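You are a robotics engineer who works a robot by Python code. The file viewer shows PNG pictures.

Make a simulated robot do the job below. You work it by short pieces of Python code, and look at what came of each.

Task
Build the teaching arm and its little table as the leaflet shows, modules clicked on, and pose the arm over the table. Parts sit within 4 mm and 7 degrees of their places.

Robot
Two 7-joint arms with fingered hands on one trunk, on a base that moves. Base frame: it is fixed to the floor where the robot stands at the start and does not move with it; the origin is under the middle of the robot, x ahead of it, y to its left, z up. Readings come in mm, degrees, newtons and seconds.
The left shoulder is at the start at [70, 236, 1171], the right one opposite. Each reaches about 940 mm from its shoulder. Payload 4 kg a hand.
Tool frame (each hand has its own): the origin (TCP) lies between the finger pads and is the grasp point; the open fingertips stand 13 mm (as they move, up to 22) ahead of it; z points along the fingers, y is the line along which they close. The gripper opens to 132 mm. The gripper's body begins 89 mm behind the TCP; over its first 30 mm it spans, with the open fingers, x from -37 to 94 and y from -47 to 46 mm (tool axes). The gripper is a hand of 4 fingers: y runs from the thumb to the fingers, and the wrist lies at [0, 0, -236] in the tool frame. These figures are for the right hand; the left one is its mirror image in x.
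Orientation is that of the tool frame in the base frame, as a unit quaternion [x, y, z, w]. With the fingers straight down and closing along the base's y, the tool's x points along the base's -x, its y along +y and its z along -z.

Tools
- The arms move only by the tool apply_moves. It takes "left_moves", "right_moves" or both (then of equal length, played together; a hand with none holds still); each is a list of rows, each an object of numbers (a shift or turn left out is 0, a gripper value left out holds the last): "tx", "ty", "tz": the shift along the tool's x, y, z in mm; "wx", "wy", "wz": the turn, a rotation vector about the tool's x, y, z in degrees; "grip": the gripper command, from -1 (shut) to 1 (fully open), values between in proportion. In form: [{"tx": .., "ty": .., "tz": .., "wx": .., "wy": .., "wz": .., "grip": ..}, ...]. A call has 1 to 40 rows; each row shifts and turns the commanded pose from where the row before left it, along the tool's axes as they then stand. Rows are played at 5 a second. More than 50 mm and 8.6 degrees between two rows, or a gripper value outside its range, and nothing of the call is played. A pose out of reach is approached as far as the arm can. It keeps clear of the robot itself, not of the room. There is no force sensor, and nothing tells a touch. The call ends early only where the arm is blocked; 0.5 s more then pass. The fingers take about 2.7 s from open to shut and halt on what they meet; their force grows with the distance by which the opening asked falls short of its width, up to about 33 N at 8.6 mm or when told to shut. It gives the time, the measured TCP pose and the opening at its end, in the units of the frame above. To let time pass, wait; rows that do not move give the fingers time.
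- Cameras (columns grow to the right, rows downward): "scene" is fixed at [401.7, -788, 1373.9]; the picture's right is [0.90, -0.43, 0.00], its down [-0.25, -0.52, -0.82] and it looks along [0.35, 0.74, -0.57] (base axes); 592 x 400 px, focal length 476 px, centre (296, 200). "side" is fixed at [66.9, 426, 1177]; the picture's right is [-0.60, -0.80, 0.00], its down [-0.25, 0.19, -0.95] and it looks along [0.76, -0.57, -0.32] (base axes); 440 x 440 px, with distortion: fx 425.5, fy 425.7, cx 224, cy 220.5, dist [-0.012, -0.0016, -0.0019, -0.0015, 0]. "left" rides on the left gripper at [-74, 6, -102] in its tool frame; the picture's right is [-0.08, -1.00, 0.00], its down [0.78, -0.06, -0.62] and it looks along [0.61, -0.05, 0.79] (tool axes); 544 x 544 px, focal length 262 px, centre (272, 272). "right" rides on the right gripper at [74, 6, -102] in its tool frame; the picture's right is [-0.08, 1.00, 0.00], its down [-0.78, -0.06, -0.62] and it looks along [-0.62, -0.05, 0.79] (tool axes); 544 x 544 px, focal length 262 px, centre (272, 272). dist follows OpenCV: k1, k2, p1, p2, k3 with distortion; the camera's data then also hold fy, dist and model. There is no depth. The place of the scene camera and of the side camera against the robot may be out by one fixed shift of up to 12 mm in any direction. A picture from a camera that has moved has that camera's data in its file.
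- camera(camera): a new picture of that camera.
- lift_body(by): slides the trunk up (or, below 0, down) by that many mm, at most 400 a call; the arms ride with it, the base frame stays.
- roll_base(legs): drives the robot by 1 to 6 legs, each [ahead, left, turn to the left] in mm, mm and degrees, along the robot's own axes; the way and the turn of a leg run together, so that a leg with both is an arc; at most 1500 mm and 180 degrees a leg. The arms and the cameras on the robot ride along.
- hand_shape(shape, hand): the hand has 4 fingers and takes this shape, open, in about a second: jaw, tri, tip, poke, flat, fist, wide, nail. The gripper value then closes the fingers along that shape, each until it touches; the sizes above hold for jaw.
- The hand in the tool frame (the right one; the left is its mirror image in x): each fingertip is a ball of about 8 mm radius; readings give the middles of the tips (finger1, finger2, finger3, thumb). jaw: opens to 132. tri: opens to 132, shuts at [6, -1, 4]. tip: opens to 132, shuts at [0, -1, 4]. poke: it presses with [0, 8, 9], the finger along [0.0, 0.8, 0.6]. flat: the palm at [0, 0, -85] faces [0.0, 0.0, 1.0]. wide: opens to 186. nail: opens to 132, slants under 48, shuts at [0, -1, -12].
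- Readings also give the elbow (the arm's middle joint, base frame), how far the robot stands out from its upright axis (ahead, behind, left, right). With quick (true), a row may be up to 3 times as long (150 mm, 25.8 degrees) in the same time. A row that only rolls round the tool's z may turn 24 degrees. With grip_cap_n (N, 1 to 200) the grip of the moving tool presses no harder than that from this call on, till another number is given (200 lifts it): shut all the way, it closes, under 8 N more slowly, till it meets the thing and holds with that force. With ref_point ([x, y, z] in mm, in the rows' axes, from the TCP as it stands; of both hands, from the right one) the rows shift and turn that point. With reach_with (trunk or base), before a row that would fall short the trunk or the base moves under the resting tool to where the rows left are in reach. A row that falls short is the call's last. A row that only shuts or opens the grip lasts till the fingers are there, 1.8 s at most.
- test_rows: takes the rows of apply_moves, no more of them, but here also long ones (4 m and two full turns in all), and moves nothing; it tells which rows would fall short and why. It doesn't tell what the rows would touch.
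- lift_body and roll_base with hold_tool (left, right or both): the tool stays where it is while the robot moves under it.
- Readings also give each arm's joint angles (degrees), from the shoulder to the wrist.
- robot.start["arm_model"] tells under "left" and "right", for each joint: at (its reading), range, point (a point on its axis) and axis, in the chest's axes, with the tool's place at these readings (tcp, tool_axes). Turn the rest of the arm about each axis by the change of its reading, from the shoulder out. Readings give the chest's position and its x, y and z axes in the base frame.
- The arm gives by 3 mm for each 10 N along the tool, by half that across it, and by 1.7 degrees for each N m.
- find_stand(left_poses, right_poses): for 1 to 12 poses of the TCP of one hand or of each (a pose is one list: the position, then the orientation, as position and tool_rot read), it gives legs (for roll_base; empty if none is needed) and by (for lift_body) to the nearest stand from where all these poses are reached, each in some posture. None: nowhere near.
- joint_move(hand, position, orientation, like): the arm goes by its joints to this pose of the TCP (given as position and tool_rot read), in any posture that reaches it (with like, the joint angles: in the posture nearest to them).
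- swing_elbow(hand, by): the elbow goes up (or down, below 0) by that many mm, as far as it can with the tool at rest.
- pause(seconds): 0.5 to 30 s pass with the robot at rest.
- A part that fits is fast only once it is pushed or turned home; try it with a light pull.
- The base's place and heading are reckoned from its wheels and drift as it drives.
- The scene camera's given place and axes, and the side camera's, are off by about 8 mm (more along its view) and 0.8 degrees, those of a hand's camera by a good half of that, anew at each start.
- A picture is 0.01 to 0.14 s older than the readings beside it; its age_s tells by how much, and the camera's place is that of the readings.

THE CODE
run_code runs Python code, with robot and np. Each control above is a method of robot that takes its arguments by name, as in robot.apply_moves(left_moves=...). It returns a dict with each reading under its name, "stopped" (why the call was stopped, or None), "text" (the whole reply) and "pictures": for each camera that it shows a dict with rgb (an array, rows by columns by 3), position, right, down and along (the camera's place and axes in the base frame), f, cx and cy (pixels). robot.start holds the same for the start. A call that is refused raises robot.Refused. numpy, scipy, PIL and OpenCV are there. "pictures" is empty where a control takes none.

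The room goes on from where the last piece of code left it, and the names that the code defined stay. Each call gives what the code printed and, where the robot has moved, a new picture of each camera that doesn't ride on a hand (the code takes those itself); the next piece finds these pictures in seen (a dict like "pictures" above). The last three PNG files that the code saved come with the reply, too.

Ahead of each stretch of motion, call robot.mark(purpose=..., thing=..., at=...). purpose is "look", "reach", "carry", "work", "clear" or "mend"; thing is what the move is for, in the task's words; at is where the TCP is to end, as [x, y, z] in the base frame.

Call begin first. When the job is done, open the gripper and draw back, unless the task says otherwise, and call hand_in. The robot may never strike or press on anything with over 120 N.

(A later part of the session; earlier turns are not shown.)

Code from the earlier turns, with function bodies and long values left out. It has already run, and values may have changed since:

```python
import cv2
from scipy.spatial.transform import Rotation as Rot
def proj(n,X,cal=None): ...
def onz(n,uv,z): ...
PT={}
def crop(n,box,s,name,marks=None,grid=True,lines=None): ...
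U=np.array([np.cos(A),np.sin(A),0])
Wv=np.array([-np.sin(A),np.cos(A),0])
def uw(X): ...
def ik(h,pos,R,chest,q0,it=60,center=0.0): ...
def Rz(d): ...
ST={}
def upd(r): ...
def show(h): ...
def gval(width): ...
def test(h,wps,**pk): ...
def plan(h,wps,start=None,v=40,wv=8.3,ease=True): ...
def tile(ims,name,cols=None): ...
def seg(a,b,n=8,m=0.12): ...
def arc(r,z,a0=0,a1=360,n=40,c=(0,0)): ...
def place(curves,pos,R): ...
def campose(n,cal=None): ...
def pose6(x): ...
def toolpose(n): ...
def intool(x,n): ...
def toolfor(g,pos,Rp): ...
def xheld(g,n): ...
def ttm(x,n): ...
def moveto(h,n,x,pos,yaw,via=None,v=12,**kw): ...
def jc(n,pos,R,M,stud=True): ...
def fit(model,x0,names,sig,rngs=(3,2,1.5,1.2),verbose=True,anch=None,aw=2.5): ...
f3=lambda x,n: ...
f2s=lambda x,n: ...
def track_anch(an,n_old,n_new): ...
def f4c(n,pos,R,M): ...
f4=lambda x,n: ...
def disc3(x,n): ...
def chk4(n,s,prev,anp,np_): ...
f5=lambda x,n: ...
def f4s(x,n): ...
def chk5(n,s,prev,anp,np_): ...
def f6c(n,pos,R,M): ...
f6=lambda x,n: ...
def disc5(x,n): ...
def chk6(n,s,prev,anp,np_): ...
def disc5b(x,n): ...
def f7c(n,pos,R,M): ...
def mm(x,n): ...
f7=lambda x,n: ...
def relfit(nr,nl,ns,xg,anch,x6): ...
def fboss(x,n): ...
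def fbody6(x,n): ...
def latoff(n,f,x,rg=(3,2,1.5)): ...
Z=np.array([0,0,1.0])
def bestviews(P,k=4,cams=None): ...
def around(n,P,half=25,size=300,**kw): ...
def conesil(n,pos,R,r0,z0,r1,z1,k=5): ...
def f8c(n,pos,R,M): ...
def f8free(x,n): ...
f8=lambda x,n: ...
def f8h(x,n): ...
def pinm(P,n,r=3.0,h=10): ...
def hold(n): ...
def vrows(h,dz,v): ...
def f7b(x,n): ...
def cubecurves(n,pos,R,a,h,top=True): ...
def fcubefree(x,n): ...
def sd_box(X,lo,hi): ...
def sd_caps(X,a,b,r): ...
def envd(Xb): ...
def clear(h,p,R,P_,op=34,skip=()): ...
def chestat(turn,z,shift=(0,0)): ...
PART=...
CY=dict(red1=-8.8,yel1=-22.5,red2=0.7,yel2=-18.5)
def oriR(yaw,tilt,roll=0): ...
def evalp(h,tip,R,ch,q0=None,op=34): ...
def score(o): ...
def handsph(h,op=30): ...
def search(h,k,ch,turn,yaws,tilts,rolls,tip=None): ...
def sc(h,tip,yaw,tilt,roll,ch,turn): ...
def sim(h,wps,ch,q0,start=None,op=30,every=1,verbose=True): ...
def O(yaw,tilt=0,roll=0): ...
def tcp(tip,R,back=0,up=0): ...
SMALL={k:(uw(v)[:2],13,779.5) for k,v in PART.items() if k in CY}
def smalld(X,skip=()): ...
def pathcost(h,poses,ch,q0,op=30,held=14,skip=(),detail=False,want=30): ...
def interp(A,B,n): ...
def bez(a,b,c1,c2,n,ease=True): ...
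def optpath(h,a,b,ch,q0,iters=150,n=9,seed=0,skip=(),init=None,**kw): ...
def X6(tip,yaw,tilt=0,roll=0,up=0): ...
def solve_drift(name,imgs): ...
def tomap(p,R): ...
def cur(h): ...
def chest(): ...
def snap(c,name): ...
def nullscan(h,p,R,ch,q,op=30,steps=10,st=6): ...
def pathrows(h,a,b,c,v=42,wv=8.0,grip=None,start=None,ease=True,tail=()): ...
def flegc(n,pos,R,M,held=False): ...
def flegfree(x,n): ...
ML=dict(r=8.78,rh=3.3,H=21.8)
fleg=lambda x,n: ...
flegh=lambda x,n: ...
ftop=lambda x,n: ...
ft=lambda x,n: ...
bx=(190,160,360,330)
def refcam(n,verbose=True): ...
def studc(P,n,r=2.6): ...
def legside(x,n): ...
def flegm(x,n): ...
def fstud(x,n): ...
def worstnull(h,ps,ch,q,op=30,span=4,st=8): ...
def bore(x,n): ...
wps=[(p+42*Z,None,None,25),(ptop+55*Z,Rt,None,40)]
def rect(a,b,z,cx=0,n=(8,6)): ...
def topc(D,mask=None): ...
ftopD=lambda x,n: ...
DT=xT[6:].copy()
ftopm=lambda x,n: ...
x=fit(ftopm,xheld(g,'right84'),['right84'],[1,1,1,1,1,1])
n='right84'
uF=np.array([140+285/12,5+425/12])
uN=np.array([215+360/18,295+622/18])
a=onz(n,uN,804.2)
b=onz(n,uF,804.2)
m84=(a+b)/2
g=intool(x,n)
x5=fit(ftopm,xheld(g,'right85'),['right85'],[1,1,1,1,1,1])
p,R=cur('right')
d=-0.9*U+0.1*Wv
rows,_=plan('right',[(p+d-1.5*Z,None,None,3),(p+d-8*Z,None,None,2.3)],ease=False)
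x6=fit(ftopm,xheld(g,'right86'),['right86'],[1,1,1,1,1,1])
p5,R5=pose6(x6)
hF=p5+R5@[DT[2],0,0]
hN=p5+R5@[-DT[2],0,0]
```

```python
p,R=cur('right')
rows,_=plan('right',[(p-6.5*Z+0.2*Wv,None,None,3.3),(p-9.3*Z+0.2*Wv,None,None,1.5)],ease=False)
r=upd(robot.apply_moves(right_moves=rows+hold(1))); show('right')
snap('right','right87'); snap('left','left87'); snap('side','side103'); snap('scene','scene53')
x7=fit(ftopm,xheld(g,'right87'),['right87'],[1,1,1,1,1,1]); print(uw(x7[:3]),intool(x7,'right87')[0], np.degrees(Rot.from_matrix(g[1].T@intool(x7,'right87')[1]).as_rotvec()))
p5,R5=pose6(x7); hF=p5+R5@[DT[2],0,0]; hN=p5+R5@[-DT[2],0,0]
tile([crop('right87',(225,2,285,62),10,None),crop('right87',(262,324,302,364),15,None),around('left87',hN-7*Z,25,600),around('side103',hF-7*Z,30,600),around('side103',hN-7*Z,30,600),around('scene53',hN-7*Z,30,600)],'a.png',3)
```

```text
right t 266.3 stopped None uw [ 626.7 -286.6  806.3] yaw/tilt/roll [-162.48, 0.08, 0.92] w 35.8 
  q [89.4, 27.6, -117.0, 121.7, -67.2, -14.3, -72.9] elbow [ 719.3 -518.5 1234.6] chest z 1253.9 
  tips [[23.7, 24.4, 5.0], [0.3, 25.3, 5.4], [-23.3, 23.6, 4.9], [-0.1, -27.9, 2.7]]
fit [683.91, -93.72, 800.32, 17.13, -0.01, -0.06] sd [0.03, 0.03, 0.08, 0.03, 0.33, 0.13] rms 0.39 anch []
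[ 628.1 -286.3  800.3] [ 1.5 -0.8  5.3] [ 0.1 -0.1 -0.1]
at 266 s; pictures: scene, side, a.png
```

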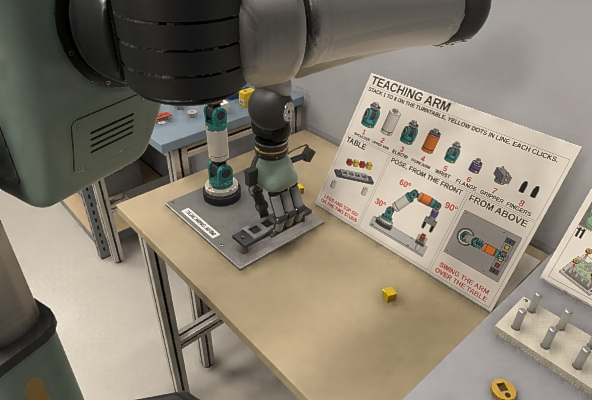

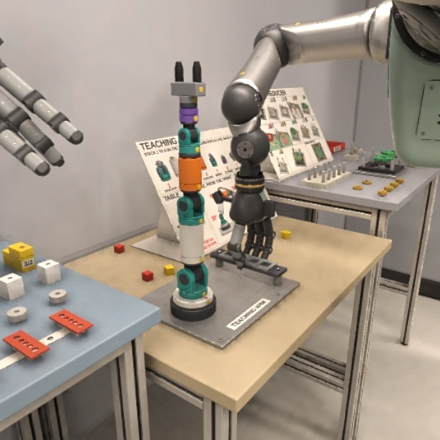

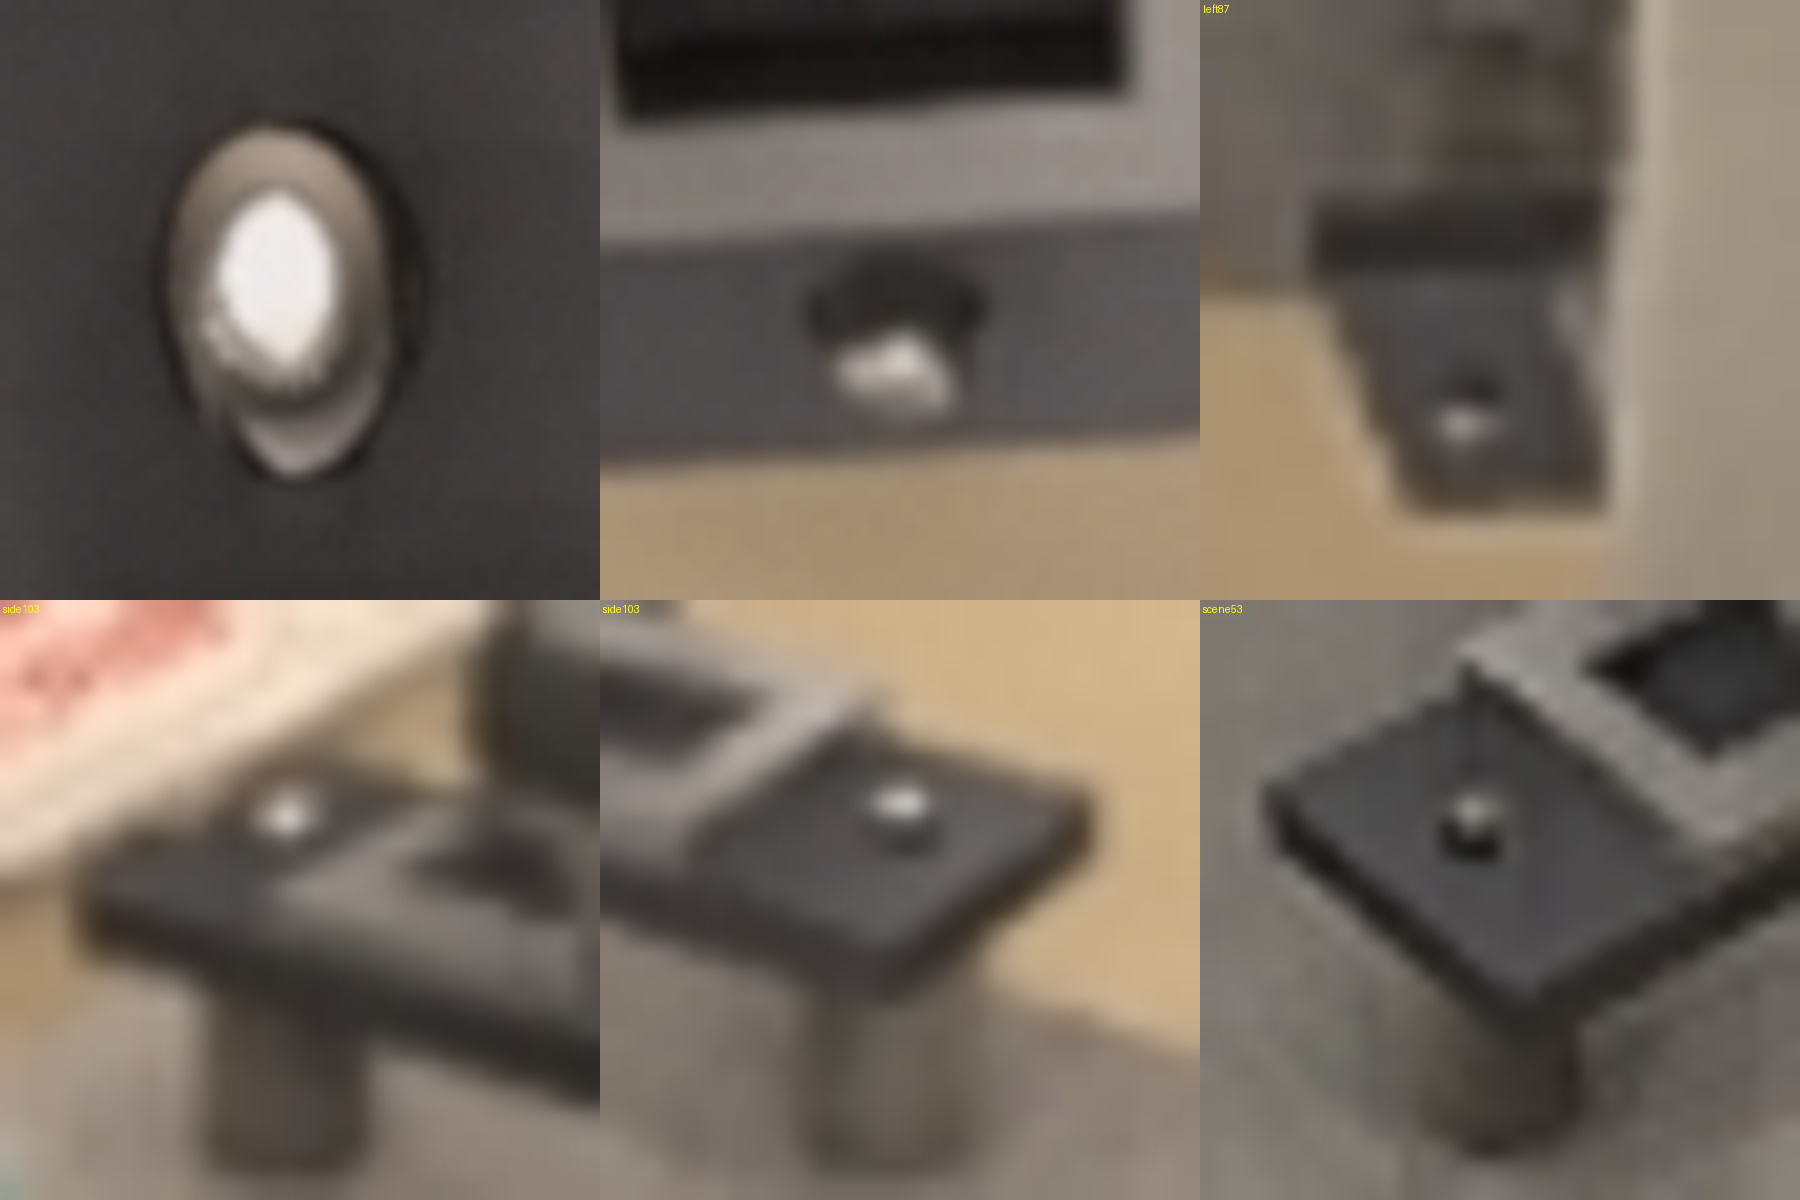

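```python
ch=chest(); q0=np.array(ST['right_joint angles'])
TOP=x7.copy(); TOP[4:6]=0; TOP[2]=799.7
PK=[pose6(TOP)[0]+pose6(TOP)[1]@[(k-1.5)*30,0,0] for k in range(4)]; print([uw(p) for p in PK])
for k in range(4): SMALL['top%d'%k]=(uw(PK[k])[:2],25,804.5)
SMALL['sN']=(SMALL['sN'][0],21,804.5); SMALL['sF']=(SMALL['sF'][0],21,804.5)
print(PART['yel2'],CY, ML)
tipY=np.r_[PART['yel2'][:2],775.5]
for tilt in (0,-5,-10,-15,-20):
    R=O(161.5,tilt); q,e,P_=ik('right',tcp(tipY,R),R,ch,q0,center=1.0,it=100)
    R2=O(180.4,tilt); q2,e2,P2=ik('right',tcp(PK[3]+13.5*Z,R2),R2,ch,q,center=1.0,it=100)
    print(tilt,q.round(),round(e,1),{k:v for k,v in clear('right',tcp(tipY,R),R,P_,30).items() if v[0]<60},q2.round(),round(e2,1),{k:v for k,v in clear('right',tcp(PK[3]+13.5*Z,R2),R2,P2,30).items() if v[0]<60})
```

```text
[array([ 583.1, -286.6,  799.7]), array([ 613.1, -286.4,  799.7]), array([ 643.1, -286.2,  799.7]), array([ 673.1, -286. ,  799.7])]
[ 803.5 -324.6  775. ] {'red1': -8.8, 'yel1': -22.5, 'red2': 0.7, 'yel2': -18.5} {'r': 8.75, 'rh': 3.4, 'H': 22.0}
0 [  87.   75. -121.  120.  -60.  -17. -104.] 0.0 {'table': (5, 'hand8')} [  88.   31. -112.  115.  -70.  -11.  -82.] 0.0 {'table': (36, 'hand8')}
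-5 [  87.   75. -122.  124.  -59.  -24. -102.] 0.0 {'table': (5, 'hand8')} [  88.   31. -112.  118.  -71.  -17.  -78.] 0.0 {'table': (35, 'hand8')}
-10 [  86.   76. -123.  127.  -57.  -32. -100.] 0.0 {'table': (5, 'hand8')} [  87.   29. -113.  121.  -73.  -24.  -73.] 0.0 {'table': (35, 'hand8')}
-15 [  85.   75. -124.  129.  -55.  -40.  -99.] 0.0 {'table': (5, 'hand8')} [  87.   27. -114.  123.  -75.  -30.  -68.] 0.0 {'table': (35, 'hand8')}
-20 [  83.   74. -126.  131.  -53.  -48.  -98.] 0.0 {'table': (5, 'hand8')} [  86.   24. -116.  124.  -79.  -36.  -61.] 0.0 {'table': (35, 'hand8')}
at 266 s; pictures: none, as the robot has not moved
```

```python
p,R=cur('right')
robot.mark(purpose='clear',thing='table top',at=(p+30*Z).round(1).tolist())
r=upd(robot.apply_moves(right_moves=[dict(grip=gval(60))],grip_cap_n=25))
snap('right','right88'); x8=fit(ftopm,x7,['right88'],[1,1,1,1,1,1]); print(uw(x8[:3]),intool(x8,'right88')[0])
Ry=O(161.5,0); ph=tcp(tipY,Ry)+42*Z
robot.mark(purpose='reach',thing='yellow cube',at=ph.round(1).tolist())
wps=[(p+24*Z,None,gval(70),13),(p+38*Z-35*Wv+5*U,O(178,0),gval(90),35),(ph+14*Z+45*Wv-8*U,O(164.5,0),gval(110),45),(ph,Ry,gval(120),30)]
sim('right',wps,ch,q0,op=90)
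rows,_=plan('right',wps)
r=upd(robot.apply_moves(right_moves=rows))
r=upd(robot.hand_shape(shape='tip',hand='right')); show('right')
snap('right','right89'); snap('left','left89'); snap('side','side104'); snap('scene','scene54')
xc=fit(fcubefree,[*PART['yel2'][:2],762,16.7-18.5,8.75,17.5],['right89'],[3,3,.05,5,.5,.7],rngs=(5,4,3,2,1.5,1.2)); print(uw(xc[:3]),xc[3]-16.7)
tile([crop('right89',(0,0,544,544),1.2,None),around('right89',xc[:3]+9*Z,25,652,lines=fcubefree(xc,'right89')),around('side104',TOP[:3],100,652),around('scene54',TOP[:3],100,652)],'a.png',2)
```

```text
fit [684.33, -94.5, 800.78, 17.18, -0.25, -0.34] sd [0.03, 0.03, 0.07, 0.03, 0.33, 0.13] rms 0.35 anch []
[ 628.3 -287.2  800.8] [ 1.6 -1.3  2. ]
Traceback (most recent call last):
  File "code218", line 7, in <module>
    wps=[(p+24*Z,None,gval(70),13),(p+38*Z-35*Wv+5*U,O(178,0),gval(90),35),(ph+14*Z+45*Wv-8*U,O(164.5,0),gval(110),45),(ph,Ry,gval(120),30)]
                                                     ~^^^^^^^
  File "code170", line 19, in O
    def O(yaw,tilt=0,roll=0): return oriR(16.7+yaw,tilt,roll)
                                     ~~~~^^^^^^^^^^^^^^^^^^^^
  File "code167", line 4, in oriR
    def oriR(yaw,tilt,roll=0): return ori(yaw,tilt)@Rot.from_rotvec(np.radians([roll,0,0])).as_matrix()
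                                      ~~~^^^^^^^^^^
  File "code8", line 39, in ori
    return Rz(yaw)@Ry(-tilt)@R0
                   ~~^^^^^^^
TypeError: 'numpy.ndarray' object is not callable
at 268 s; pictures: scene, side
```

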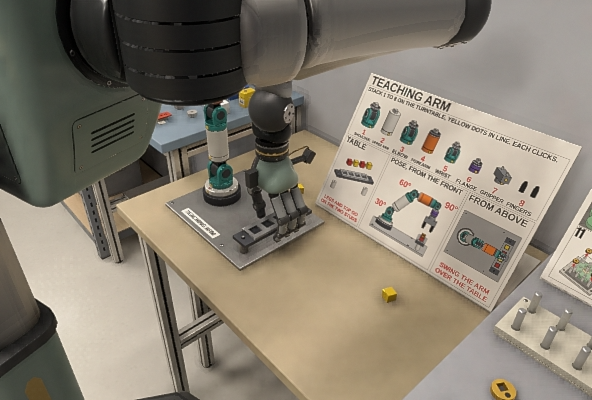

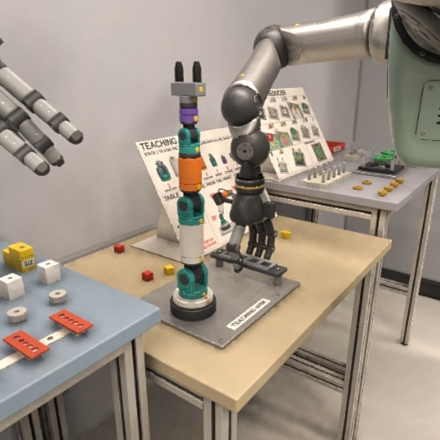

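```python
def Ry(a): return Rot.from_euler('y',a,degrees=True).as_matrix()
assert np.allclose(O(161.5,0),oriR(16.7+161.5,0,0)); print(np.round(O(198,-30),2))
p,R=cur('right')
RY2=O(161.5,0); ph=tcp(tipY,RY2)+42*Z
wps=[(p+26*Z,None,gval(70),13),(p+42*Z-35*Wv+5*U,O(178,0),gval(90),35),(ph+14*Z+45*Wv-8*U,O(164.5,0),gval(110),45),(ph,RY2,gval(120),30)]
sim('right',wps,ch,q0,op=90); test('right',wps)
```

```text
[[ 0.7  0.6  0.4]
 [ 0.5 -0.8  0.3]
 [ 0.5  0.  -0.9]]
10 rows; err 0.0 qmin [80, 28, -116, 122, -72, -15, -101] qmax [93, 79, -104, 131, -68, -11, -72] 
    {'tt': (59, 'hand11', 0), 'table': (33, 'hand12', 0)}
10 rows: every row is in reach
right fingertips at the last pose, as now bent (base frame): [[825.0, -359.0, 816.0], [802.0, -358.0, 816.0], [779.0, -357.0, 816.0], [804.0, -282.0, 818.0]]
at 268 s; pictures: scene, side
```

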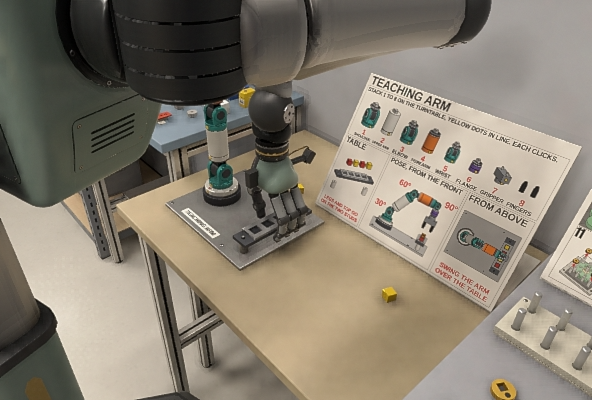

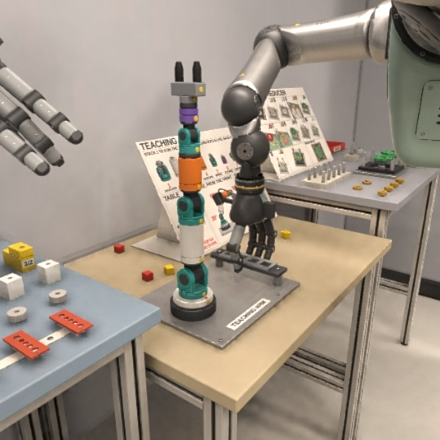

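```python
robot.mark(purpose='reach',thing='yellow cube',at=ph.round(1).tolist())
rows,_=plan('right',wps)
r=upd(robot.apply_moves(right_moves=rows))
r=upd(robot.hand_shape(shape='tip',hand='right')); show('right')
snap('right','right89'); snap('left','left89'); snap('side','side104'); snap('scene','scene54')
xc=fit(fcubefree,[*PART['yel2'][:2],762,16.7-18.5,8.75,17.5],['right89'],[3,3,.05,5,.5,.7],rngs=(5,4,3,2,1.5,1.2)); print(uw(xc[:3]),xc[3]-16.7)
tile([crop('right89',(0,0,544,544),1.2,None),around('right89',xc[:3]+9*Z,25,652,lines=fcubefree(xc,'right89')),around('side104',TOP[:3],100,652),around('scene54',TOP[:3],100,652)],'a.png',2)
```

```text
right t 271.8 stopped None uw [ 673.5 -542.   820.1] yaw/tilt/roll [177.97, -0.06, -0.01] w 132.0 
  q [96.8, 77.9, -123.6, 126.3, -66.8, -14.6, -99.6] elbow [ 565.8 -774.6 1248. ] chest z 1252.6 
  tips [[23.4, 98.1, -8.9], [-0.2, 73.4, 4.4], [-23.1, 101.4, -10.8], [-0.3, -76.3, 3.8]]
fit [804.07, -327.36, 762.0, -1.87, 8.81, 16.69] sd [0.17, 0.08, 0.05, 0.73, 0.07, 0.48] rms 0.25 anch []
[ 676.1 -544.6  762. ] -18.570898610540375
at 272 s; pictures: scene, side, a.png
```

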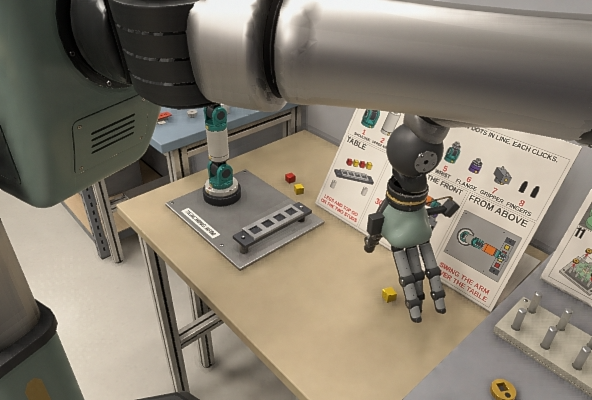

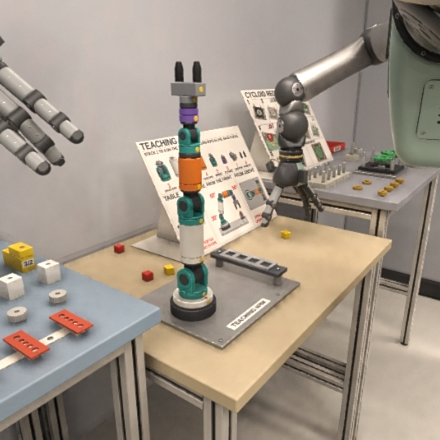

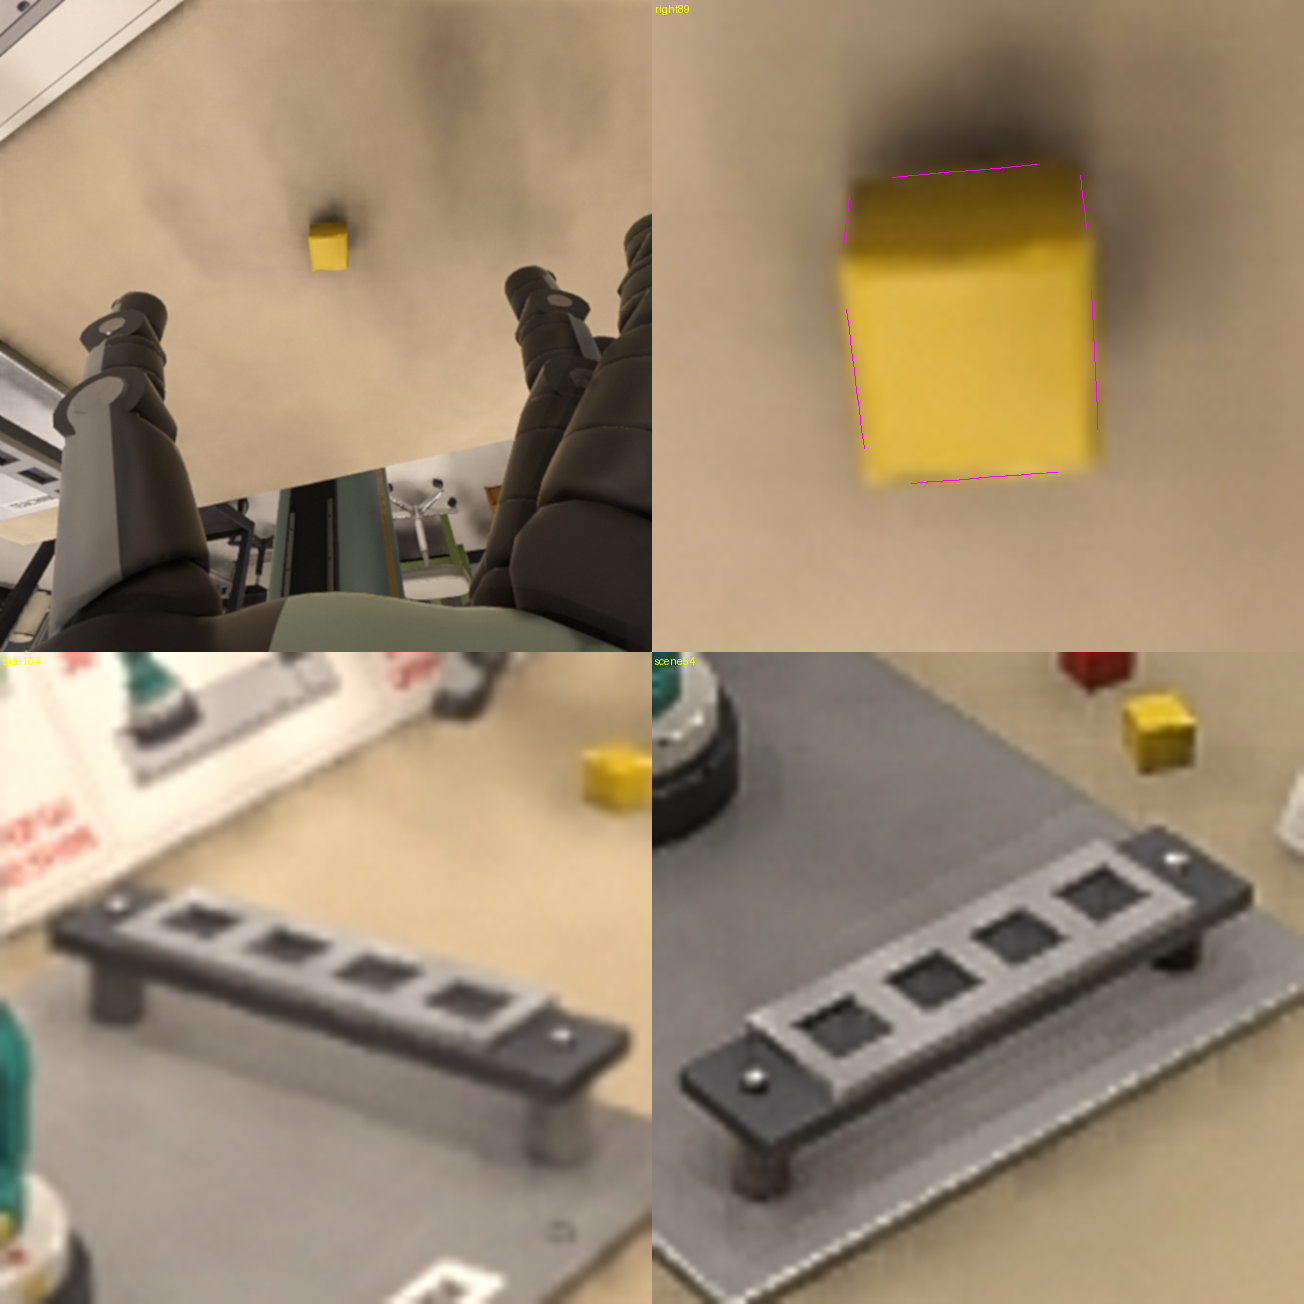

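```python
CA,CH=8.8,17.6
def cubec6(n,pos,R,a=CA,h=CH,inner=True):
    C=cubecurves(n,pos,R,a,h); o=R.T@(campose(n)[0]-pos); m=a-1.5
    if inner:
        for s in (1,-1):
            if o[0]*s>a+15: C.append(seg([s*a,-m,h],[s*a,m,h],8))
            if o[1]*s>a+15: C.append(seg([-m,s*a,h],[m,s*a,h],8))
    return C
def fcube(x,n):
    pos,R=pose6(x); return place(cubec6(n,pos,R),pos,R)
xc=fit(fcube,np.r_[xc[:4],0,0],['right89'],[2,2,1,3,.05,.05]); print(uw(xc[:3]),xc[3]-16.7)
RY2=oriR(xc[3]+180,0,0); pg=np.r_[xc[:2],xc[2]+19.2]+RY2[:,1]*0.5
robot.mark(purpose='reach',thing='yellow cube',at=pg.round(1).tolist())
rows,_=plan('right',[(pg+31*Z,RY2,gval(95),9),(pg+24*Z,RY2,gval(70),8),(pg+17*Z,RY2,gval(50),8),(pg+10*Z,RY2,gval(36),8),(pg+4*Z,RY2,gval(32),7),(pg,RY2,gval(32),2.1)],ease=False)
r=upd(robot.apply_moves(right_moves=rows+hold(2))); show('right')
snap('right','right90'); x=fit(fcube,xc,['right90'],[2,2,2,3,.05,.05],rngs=(5,4,3,2,1.5,1.2)); print(uw(x[:3]),x[3]-16.7,intool(x,'right90')[0])
crop('right90',bx,4,'a.png',lines=fcube(x,'right90'))
```

```text
fit [803.84, -327.37, 761.08, -1.32, -0.0, 0.0] sd [0.3, 0.09, 0.69, 0.71, 0.05, 0.05] rms 0.31 anch []
[ 675.9 -544.6  761.1] -18.023446742234395
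right t 274.3 stopped None uw [ 678.6 -542.9  782.7] yaw/tilt/roll [178.43, 0.05, -0.01] w 31.6 
  q [86.9, 75.7, -120.2, 121.3, -61.1, -17.3, -103.7] elbow [ 575.8 -768.6 1232.8] chest z 1254.0 
  tips [[22.9, 101.1, -10.0], [0.2, 19.0, 4.1], [-23.1, 101.4, -10.8], [0.3, -27.6, 2.8]]
fit [803.48, -324.39, 759.59, -1.83, -0.0, 0.01] sd [0.32, 0.09, 0.51, 0.69, 0.05, 0.05] rms 0.41 anch []
[ 676.4 -541.6  759.6] -18.533668246521955 [-1.9 -2.5 21.7]
at 274 s; pictures: scene, side, a.png
```

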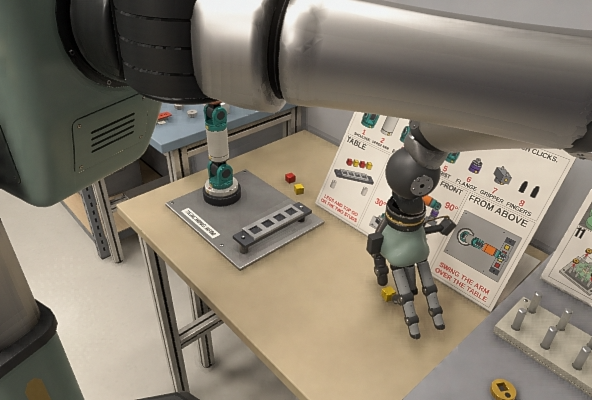

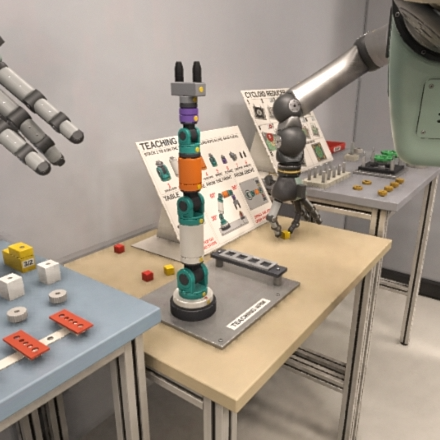

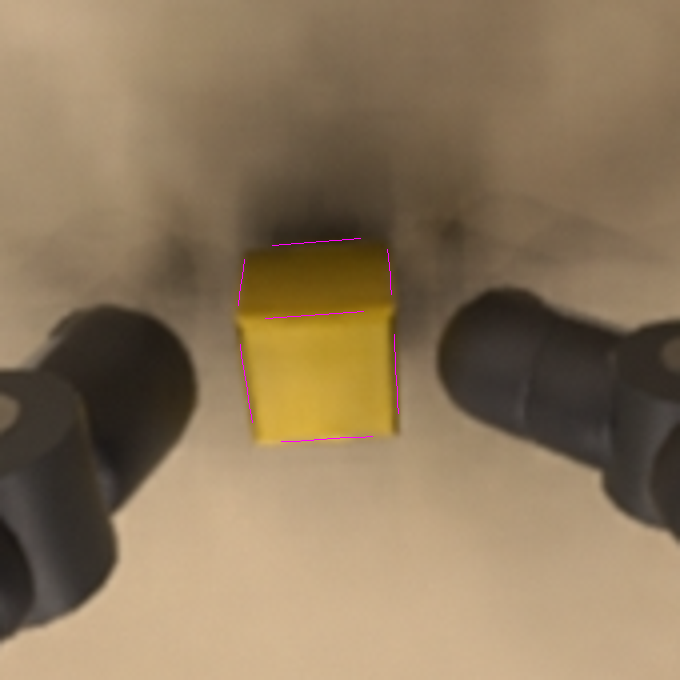

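```python
rows=[dict(tx=-1.6,ty=-1.3,tz=2.2,grip=gval(26)),dict(tx=0.0),dict(grip=gval(8))]
r=upd(robot.apply_moves(right_moves=rows,grip_cap_n=8)); show('right')
snap('right','right91'); x=fit(fcube,x,['right91'],[2,2,2,3,2,2],rngs=(4,3,2,1.5,1.2)); print(uw(x[:3]),x[3]-16.7,intool(x,'right91')[0])
snap('scene','scene55'); snap('side','side105')
tile([crop('right91',bx,4,None,lines=fcube(x,'right91')),around('scene55',x[:3]+9*Z,35,680)],'a.png')
```

```text
right t 276.3 stopped None uw [ 677.5 -542.   778.8] yaw/tilt/roll [178.43, 0.05, -0.01] w 13.9 
  q [86.5, 75.3, -120.2, 121.3, -60.7, -17.6, -103.5] elbow [ 577.7 -764.1 1231.2] chest z 1254.0 
  tips [[22.5, 91.1, -2.6], [0.2, 13.6, 5.3], [-23.1, 91.8, -3.6], [-0.1, -17.1, 2.9]]
fit [800.57, -323.4, 757.43, 1.29, -0.38, 1.81] sd [0.41, 0.0, 0.65, 0.85, 0.53, 0.54] rms 0.38 anch []
[ 673.9 -539.8  757.4] -15.414598767987725 [-2.6 -0.5 21.2]
at 276 s; pictures: scene, side, a.png
```

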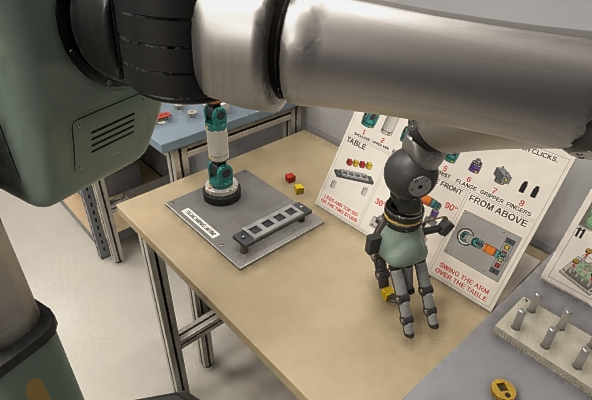

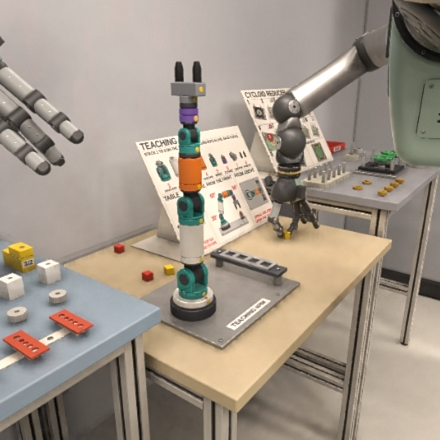

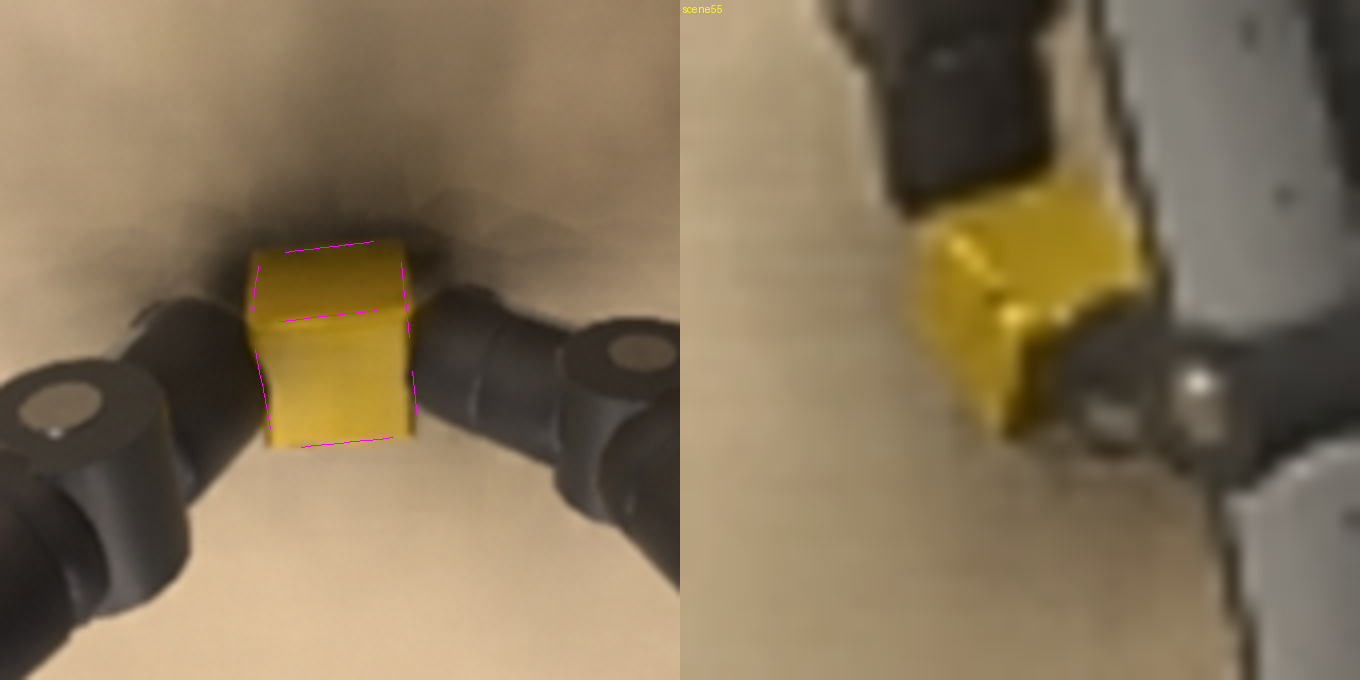

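```python
def cubeh(n,pos,R,a=CA,h=CH):
    """edges of a pinched cube that the fingers leave free; camera on the +x side of the cube frame"""
    m=a-1.5
    return [seg([a,-m,0],[a,m,0],10),seg([-a,-m,h],[-a,m,h],10),seg([a,-m,h],[a,m,h],8),seg([a,a,1],[a,a,h-1],8),seg([a,-a,1],[a,-a,h-1],8),seg([-a,a,h],[-a+4,a,h],3),seg([-a,-a,h],[-a+4,-a,h],3)]
def fcubeh(x,n):
    pos,R=pose6(x); return place(cubeh(n,pos,R),pos,R)
p,R=toolpose('right91'); x0=np.r_[p+R@[-0.5,-1.3,18.6],-1.5,0,0]
for zs in (0.05,3):
    x=fit(fcubeh,x0,['right91'],[2,2,zs,3,1.5,1.5],rngs=(3,2,1.5,1.2)); print(uw(x[:3]),x[3]-16.7,intool(x,'right91')[0],uw(p))
x=fit(fcubeh,x0,['right91'],[2,2,.3,3,1.5,1.5],rngs=(3,2,1.5,1.2))
crop('right91',(235,205,310,285),10,'a.png',lines=fcubeh(x,'right91'))
```

```text
fit [802.35, -322.94, 760.05, -1.79, 1.29, 1.61] sd [0.15, 0.33, 0.05, 0.98, 1.38, 0.53] rms 0.57 anch []
[ 675.7 -539.9  760.1] -18.49443816960158 [-0.8 -1.  18.6] [ 676.2 -541.1  778.7]
fit [802.65, -322.93, 760.53, -1.69, 1.22, 1.63] sd [0.39, 0.31, 0.61, 0.95, 1.32, 0.55] rms 0.57 anch []
[ 676.  -540.   760.5] -18.387584653596758 [-0.5 -1.  18.1] [ 676.2 -541.1  778.7]
fit [802.38, -322.94, 760.1, -1.8, 1.28, 1.61] sd [0.22, 0.33, 0.27, 0.97, 1.37, 0.53] rms 0.57 anch []
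at 276 s; pictures: a.png
```

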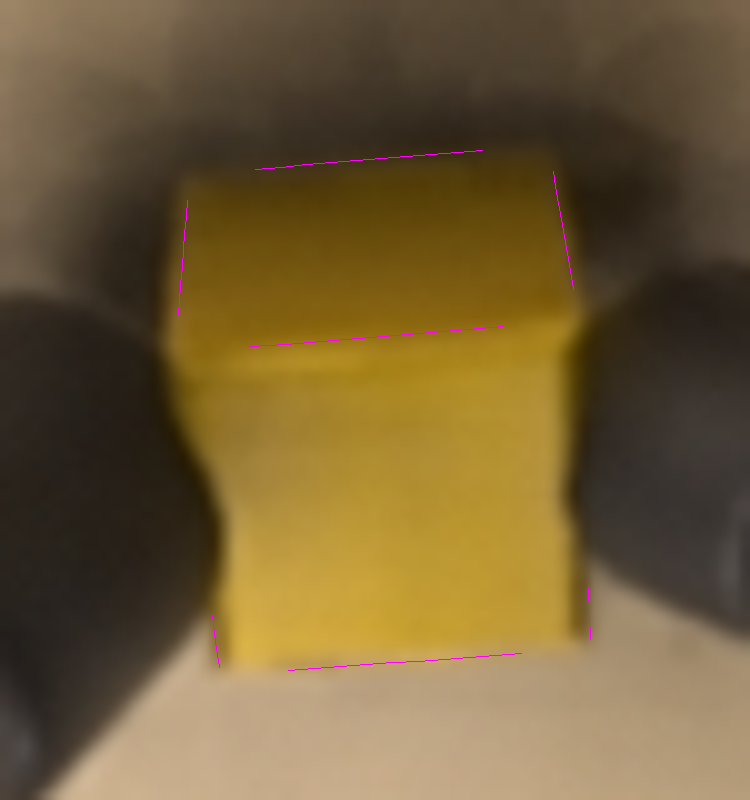

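```python
g=intool(np.r_[x[:4],0,0],'right91'); SMALL.pop('yel2')
TOP[2]=800.3; yawT=TOP[3]; PK=[pose6(TOP)[0]+pose6(TOP)[1]@[(k-1.5)*29.95,0,0] for k in range(4)]
pt,Rp=toolfor(g,PK[3]+13*Z,Rz(yawT))
robot.mark(purpose='carry',thing='yellow cube',at=(pt-13*Z).round(1).tolist())
p,R=toolpose('right91')
wps=[(p+7*Z,None,None,7),(p+35*Z+18*Wv,O(163,0),None,20),(pt+10*Z-70*Wv,O(177,0),None,42),(pt+5*Z-15*Wv,Rp,None,30),(pt,Rp,None,10)]
rows,_=plan('right',wps,start=(p,R))
r=upd(robot.apply_moves(right_moves=rows+hold(1))); show('right')
def look(k):
    for c in ('right','left','side','scene'): snap(c,c+'_%d'%k)
look(92); n='right_92'
x=fit(fcubeh,xheld(g,n),[n],[1,1,.3,2,1.5,1.5]); print(uw(x[:3]),x[3]-16.7,intool(x,n)[0])
tile([crop(n,(140,0,400,400),2.2,None,lines=ftopm(TOP,n)+fcubeh(x,n)),around('left_92',PK[3]+10*Z,35,600),around('side_92',PK[3]+10*Z,35,600)],'a.png')
```

```text
right t 279.9 stopped None uw [ 673.3 -287.3  834.8] yaw/tilt/roll [-162.36, 0.04, -0.12] w 13.9 
  q [90.2, 32.7, -110.3, 118.2, -71.8, -9.3, -80.3] elbow [ 715.  -553.6 1239.6] chest z 1249.6 
  tips [[22.5, 86.9, 0.0], [0.2, 13.6, 5.3], [-23.4, 77.0, 3.8], [-0.1, -17.1, 2.9]]
fit [727.17, -82.13, 815.8, 17.71, 1.98, -2.87] sd [0.22, 0.29, 0.31, 0.93, 1.3, 0.6] rms 0.45 anch []
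[ 672.9 -287.6  815.8] 1.0101819323569785 [ 0.  -1.  18.3]
at 280 s; pictures: scene, side, a.png
```

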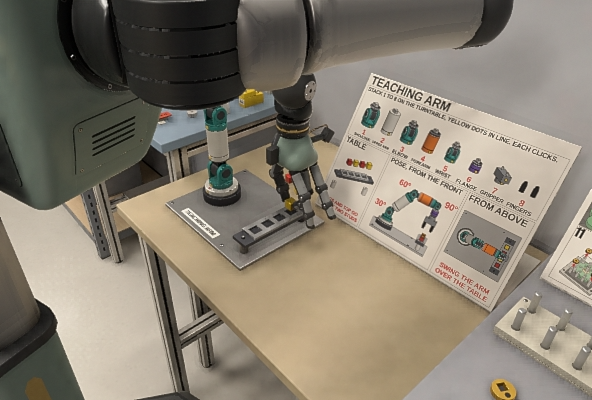

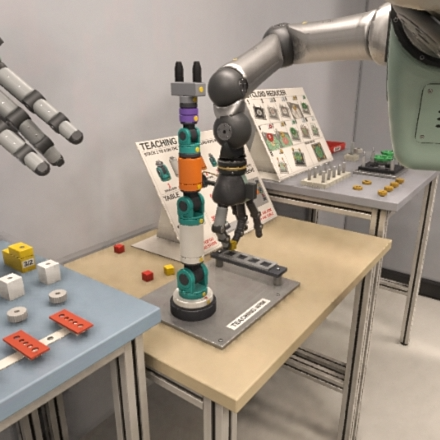

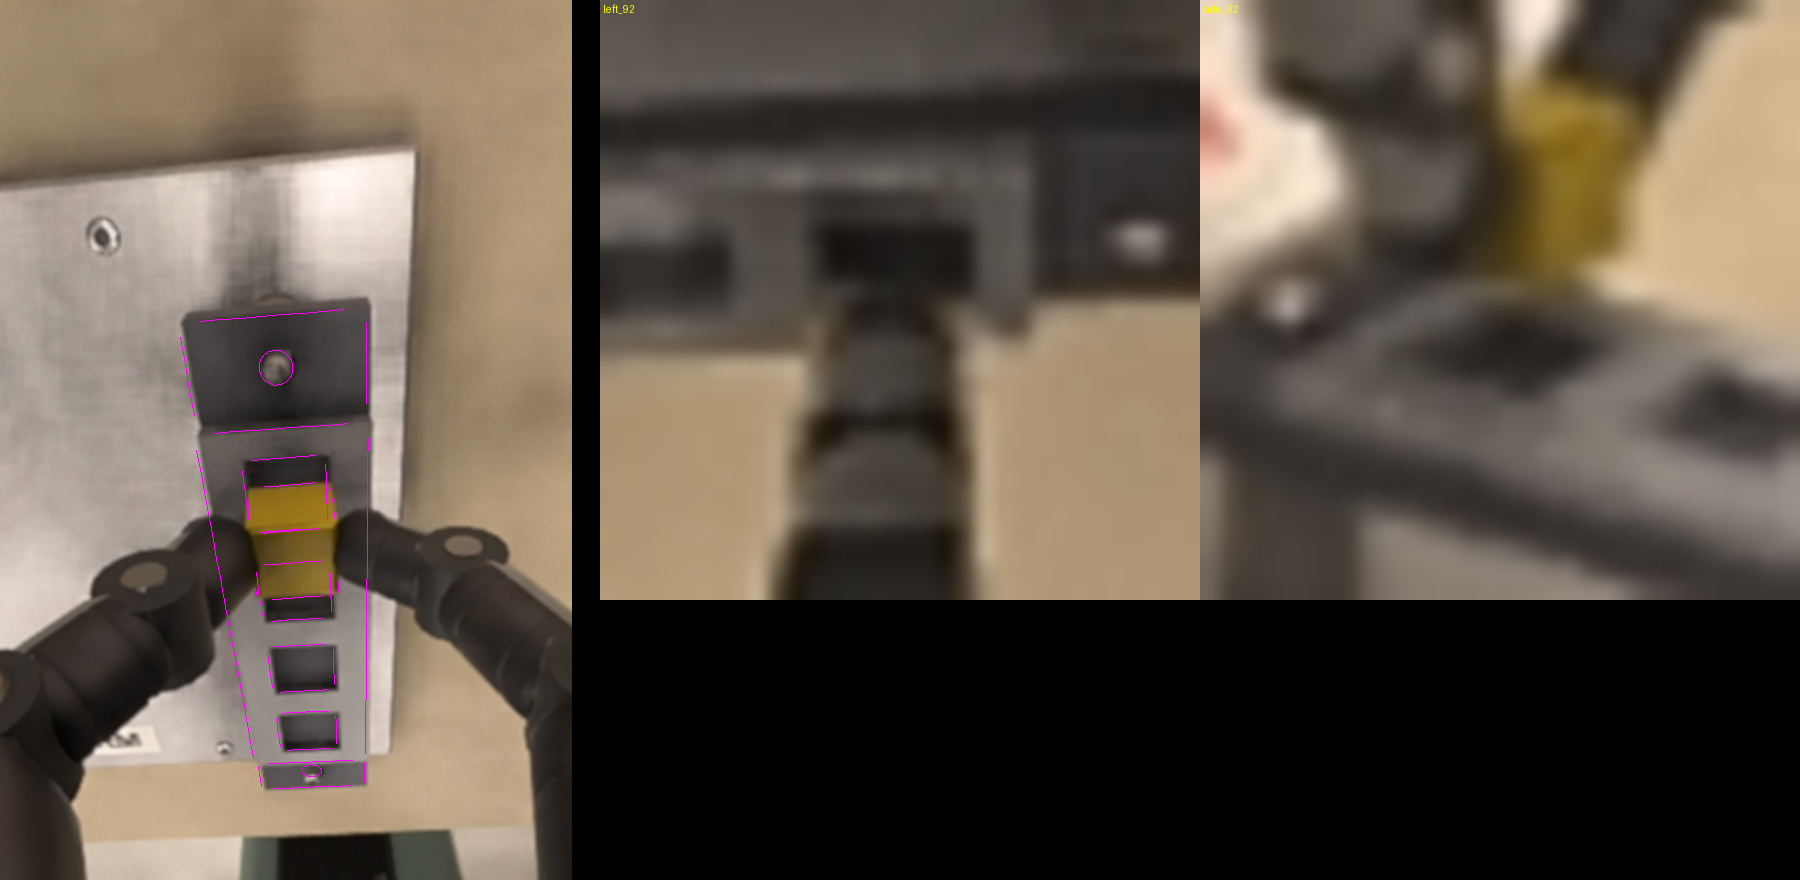

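```python
def boxpts(pos,R,a=CA,h=CH): return pos+np.array([[sx*a,sy*a,z] for sx in(1,-1) for sy in(1,-1) for z in(0,h)])@R.T
PLACED={}
def occl(n,cubes,dil=2.5):
    M=np.zeros((544,544),np.uint8)
    for xc_ in cubes: cv2.fillConvexPoly(M,cv2.convexHull(np.round(proj(n,boxpts(*pose6(xc_)))).astype(np.int32)),1)
    p,R=toolpose(n); o=campose(n)[0]
    for s in (1,-1):
        for (y,z,r_) in [(15,4,9.5),(22,-5,10),(29,-15,13),(36,-28,13),(44,-42,14),(44,-60,15)]:
            c_=p+R@[0,s*y,z]; uv=proj(n,c_); cv2.circle(M,tuple(np.round(uv).astype(int)),int(262*r_/((c_-o)@campose(n)[1][:,2])),1,-1)
    return cv2.dilate(M,np.ones((int(2*dil),)*2,np.uint8))
def fittop(n,x0,cubes,sig=(1.5,1.5,1.5,1,.3,.3)):
    M=occl(n,cubes); C=topc(DT)[2:]; keep=[]
    for c_,Cw in zip(C,place(C,*pose6(x0))):
        uv=np.round(proj(n,Cw)).astype(int); ok=(uv.min(1)>2)&(uv.max(1)<541); ok[ok]=M[uv[ok,1],uv[ok,0]]==0
        if ok.sum()>=3: keep.append(c_[ok])
    f=lambda x,n: place(keep,*pose6(x)); return fit(f,x0,[n],sig),f
def pock(xt,k): p,R=pose6(xt); return p+R@[(k-1.5)*DT[7],0,0]
def rel(xc_,xt,k):
    d=pose6(xt)[1].T@(xc_[:3]-pock(xt,k)); print('cube - pocket',d.round(2),'yaw',round((xc_[3]-xt[3]+45)%90-45,1),'tilt',xc_[4:].round(1)); return d
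xt,f=fittop(n,TOP,[x]); print(uw(xt[:3])); rel(x,xt,3)
xu=fit(fcubeh,xheld(g,n),[n],[1,1,.3,2,.3,.3]); rel(xu,xt,3)
tile([crop(n,(200,120,330,380),5,None,lines=f(xt,n)),crop(n,(235,195,310,285),12,None,lines=fcubeh(x,n))],'a.png')
```

```text
fit [684.59, -94.6, 801.11, 17.24, 0.03, 0.01] sd [0.15, 0.06, 0.2, 0.05, 0.25, 0.14] rms 0.31 anch []
[ 628.5 -287.3  801.1]
cube - pocket [-0.5 -0.7 14.7] yaw 0.5 tilt [ 2.  -2.9]
fit [727.13, -82.43, 815.75, 18.55, 0.38, -2.9] sd [0.2, 0.12, 0.29, 0.57, 0.36, 0.52] rms 0.77 anch []
cube - pocket [-0.7 -1.  14.7] yaw 1.3 tilt [ 0.4 -2.9]
at 280 s; pictures: a.png
```

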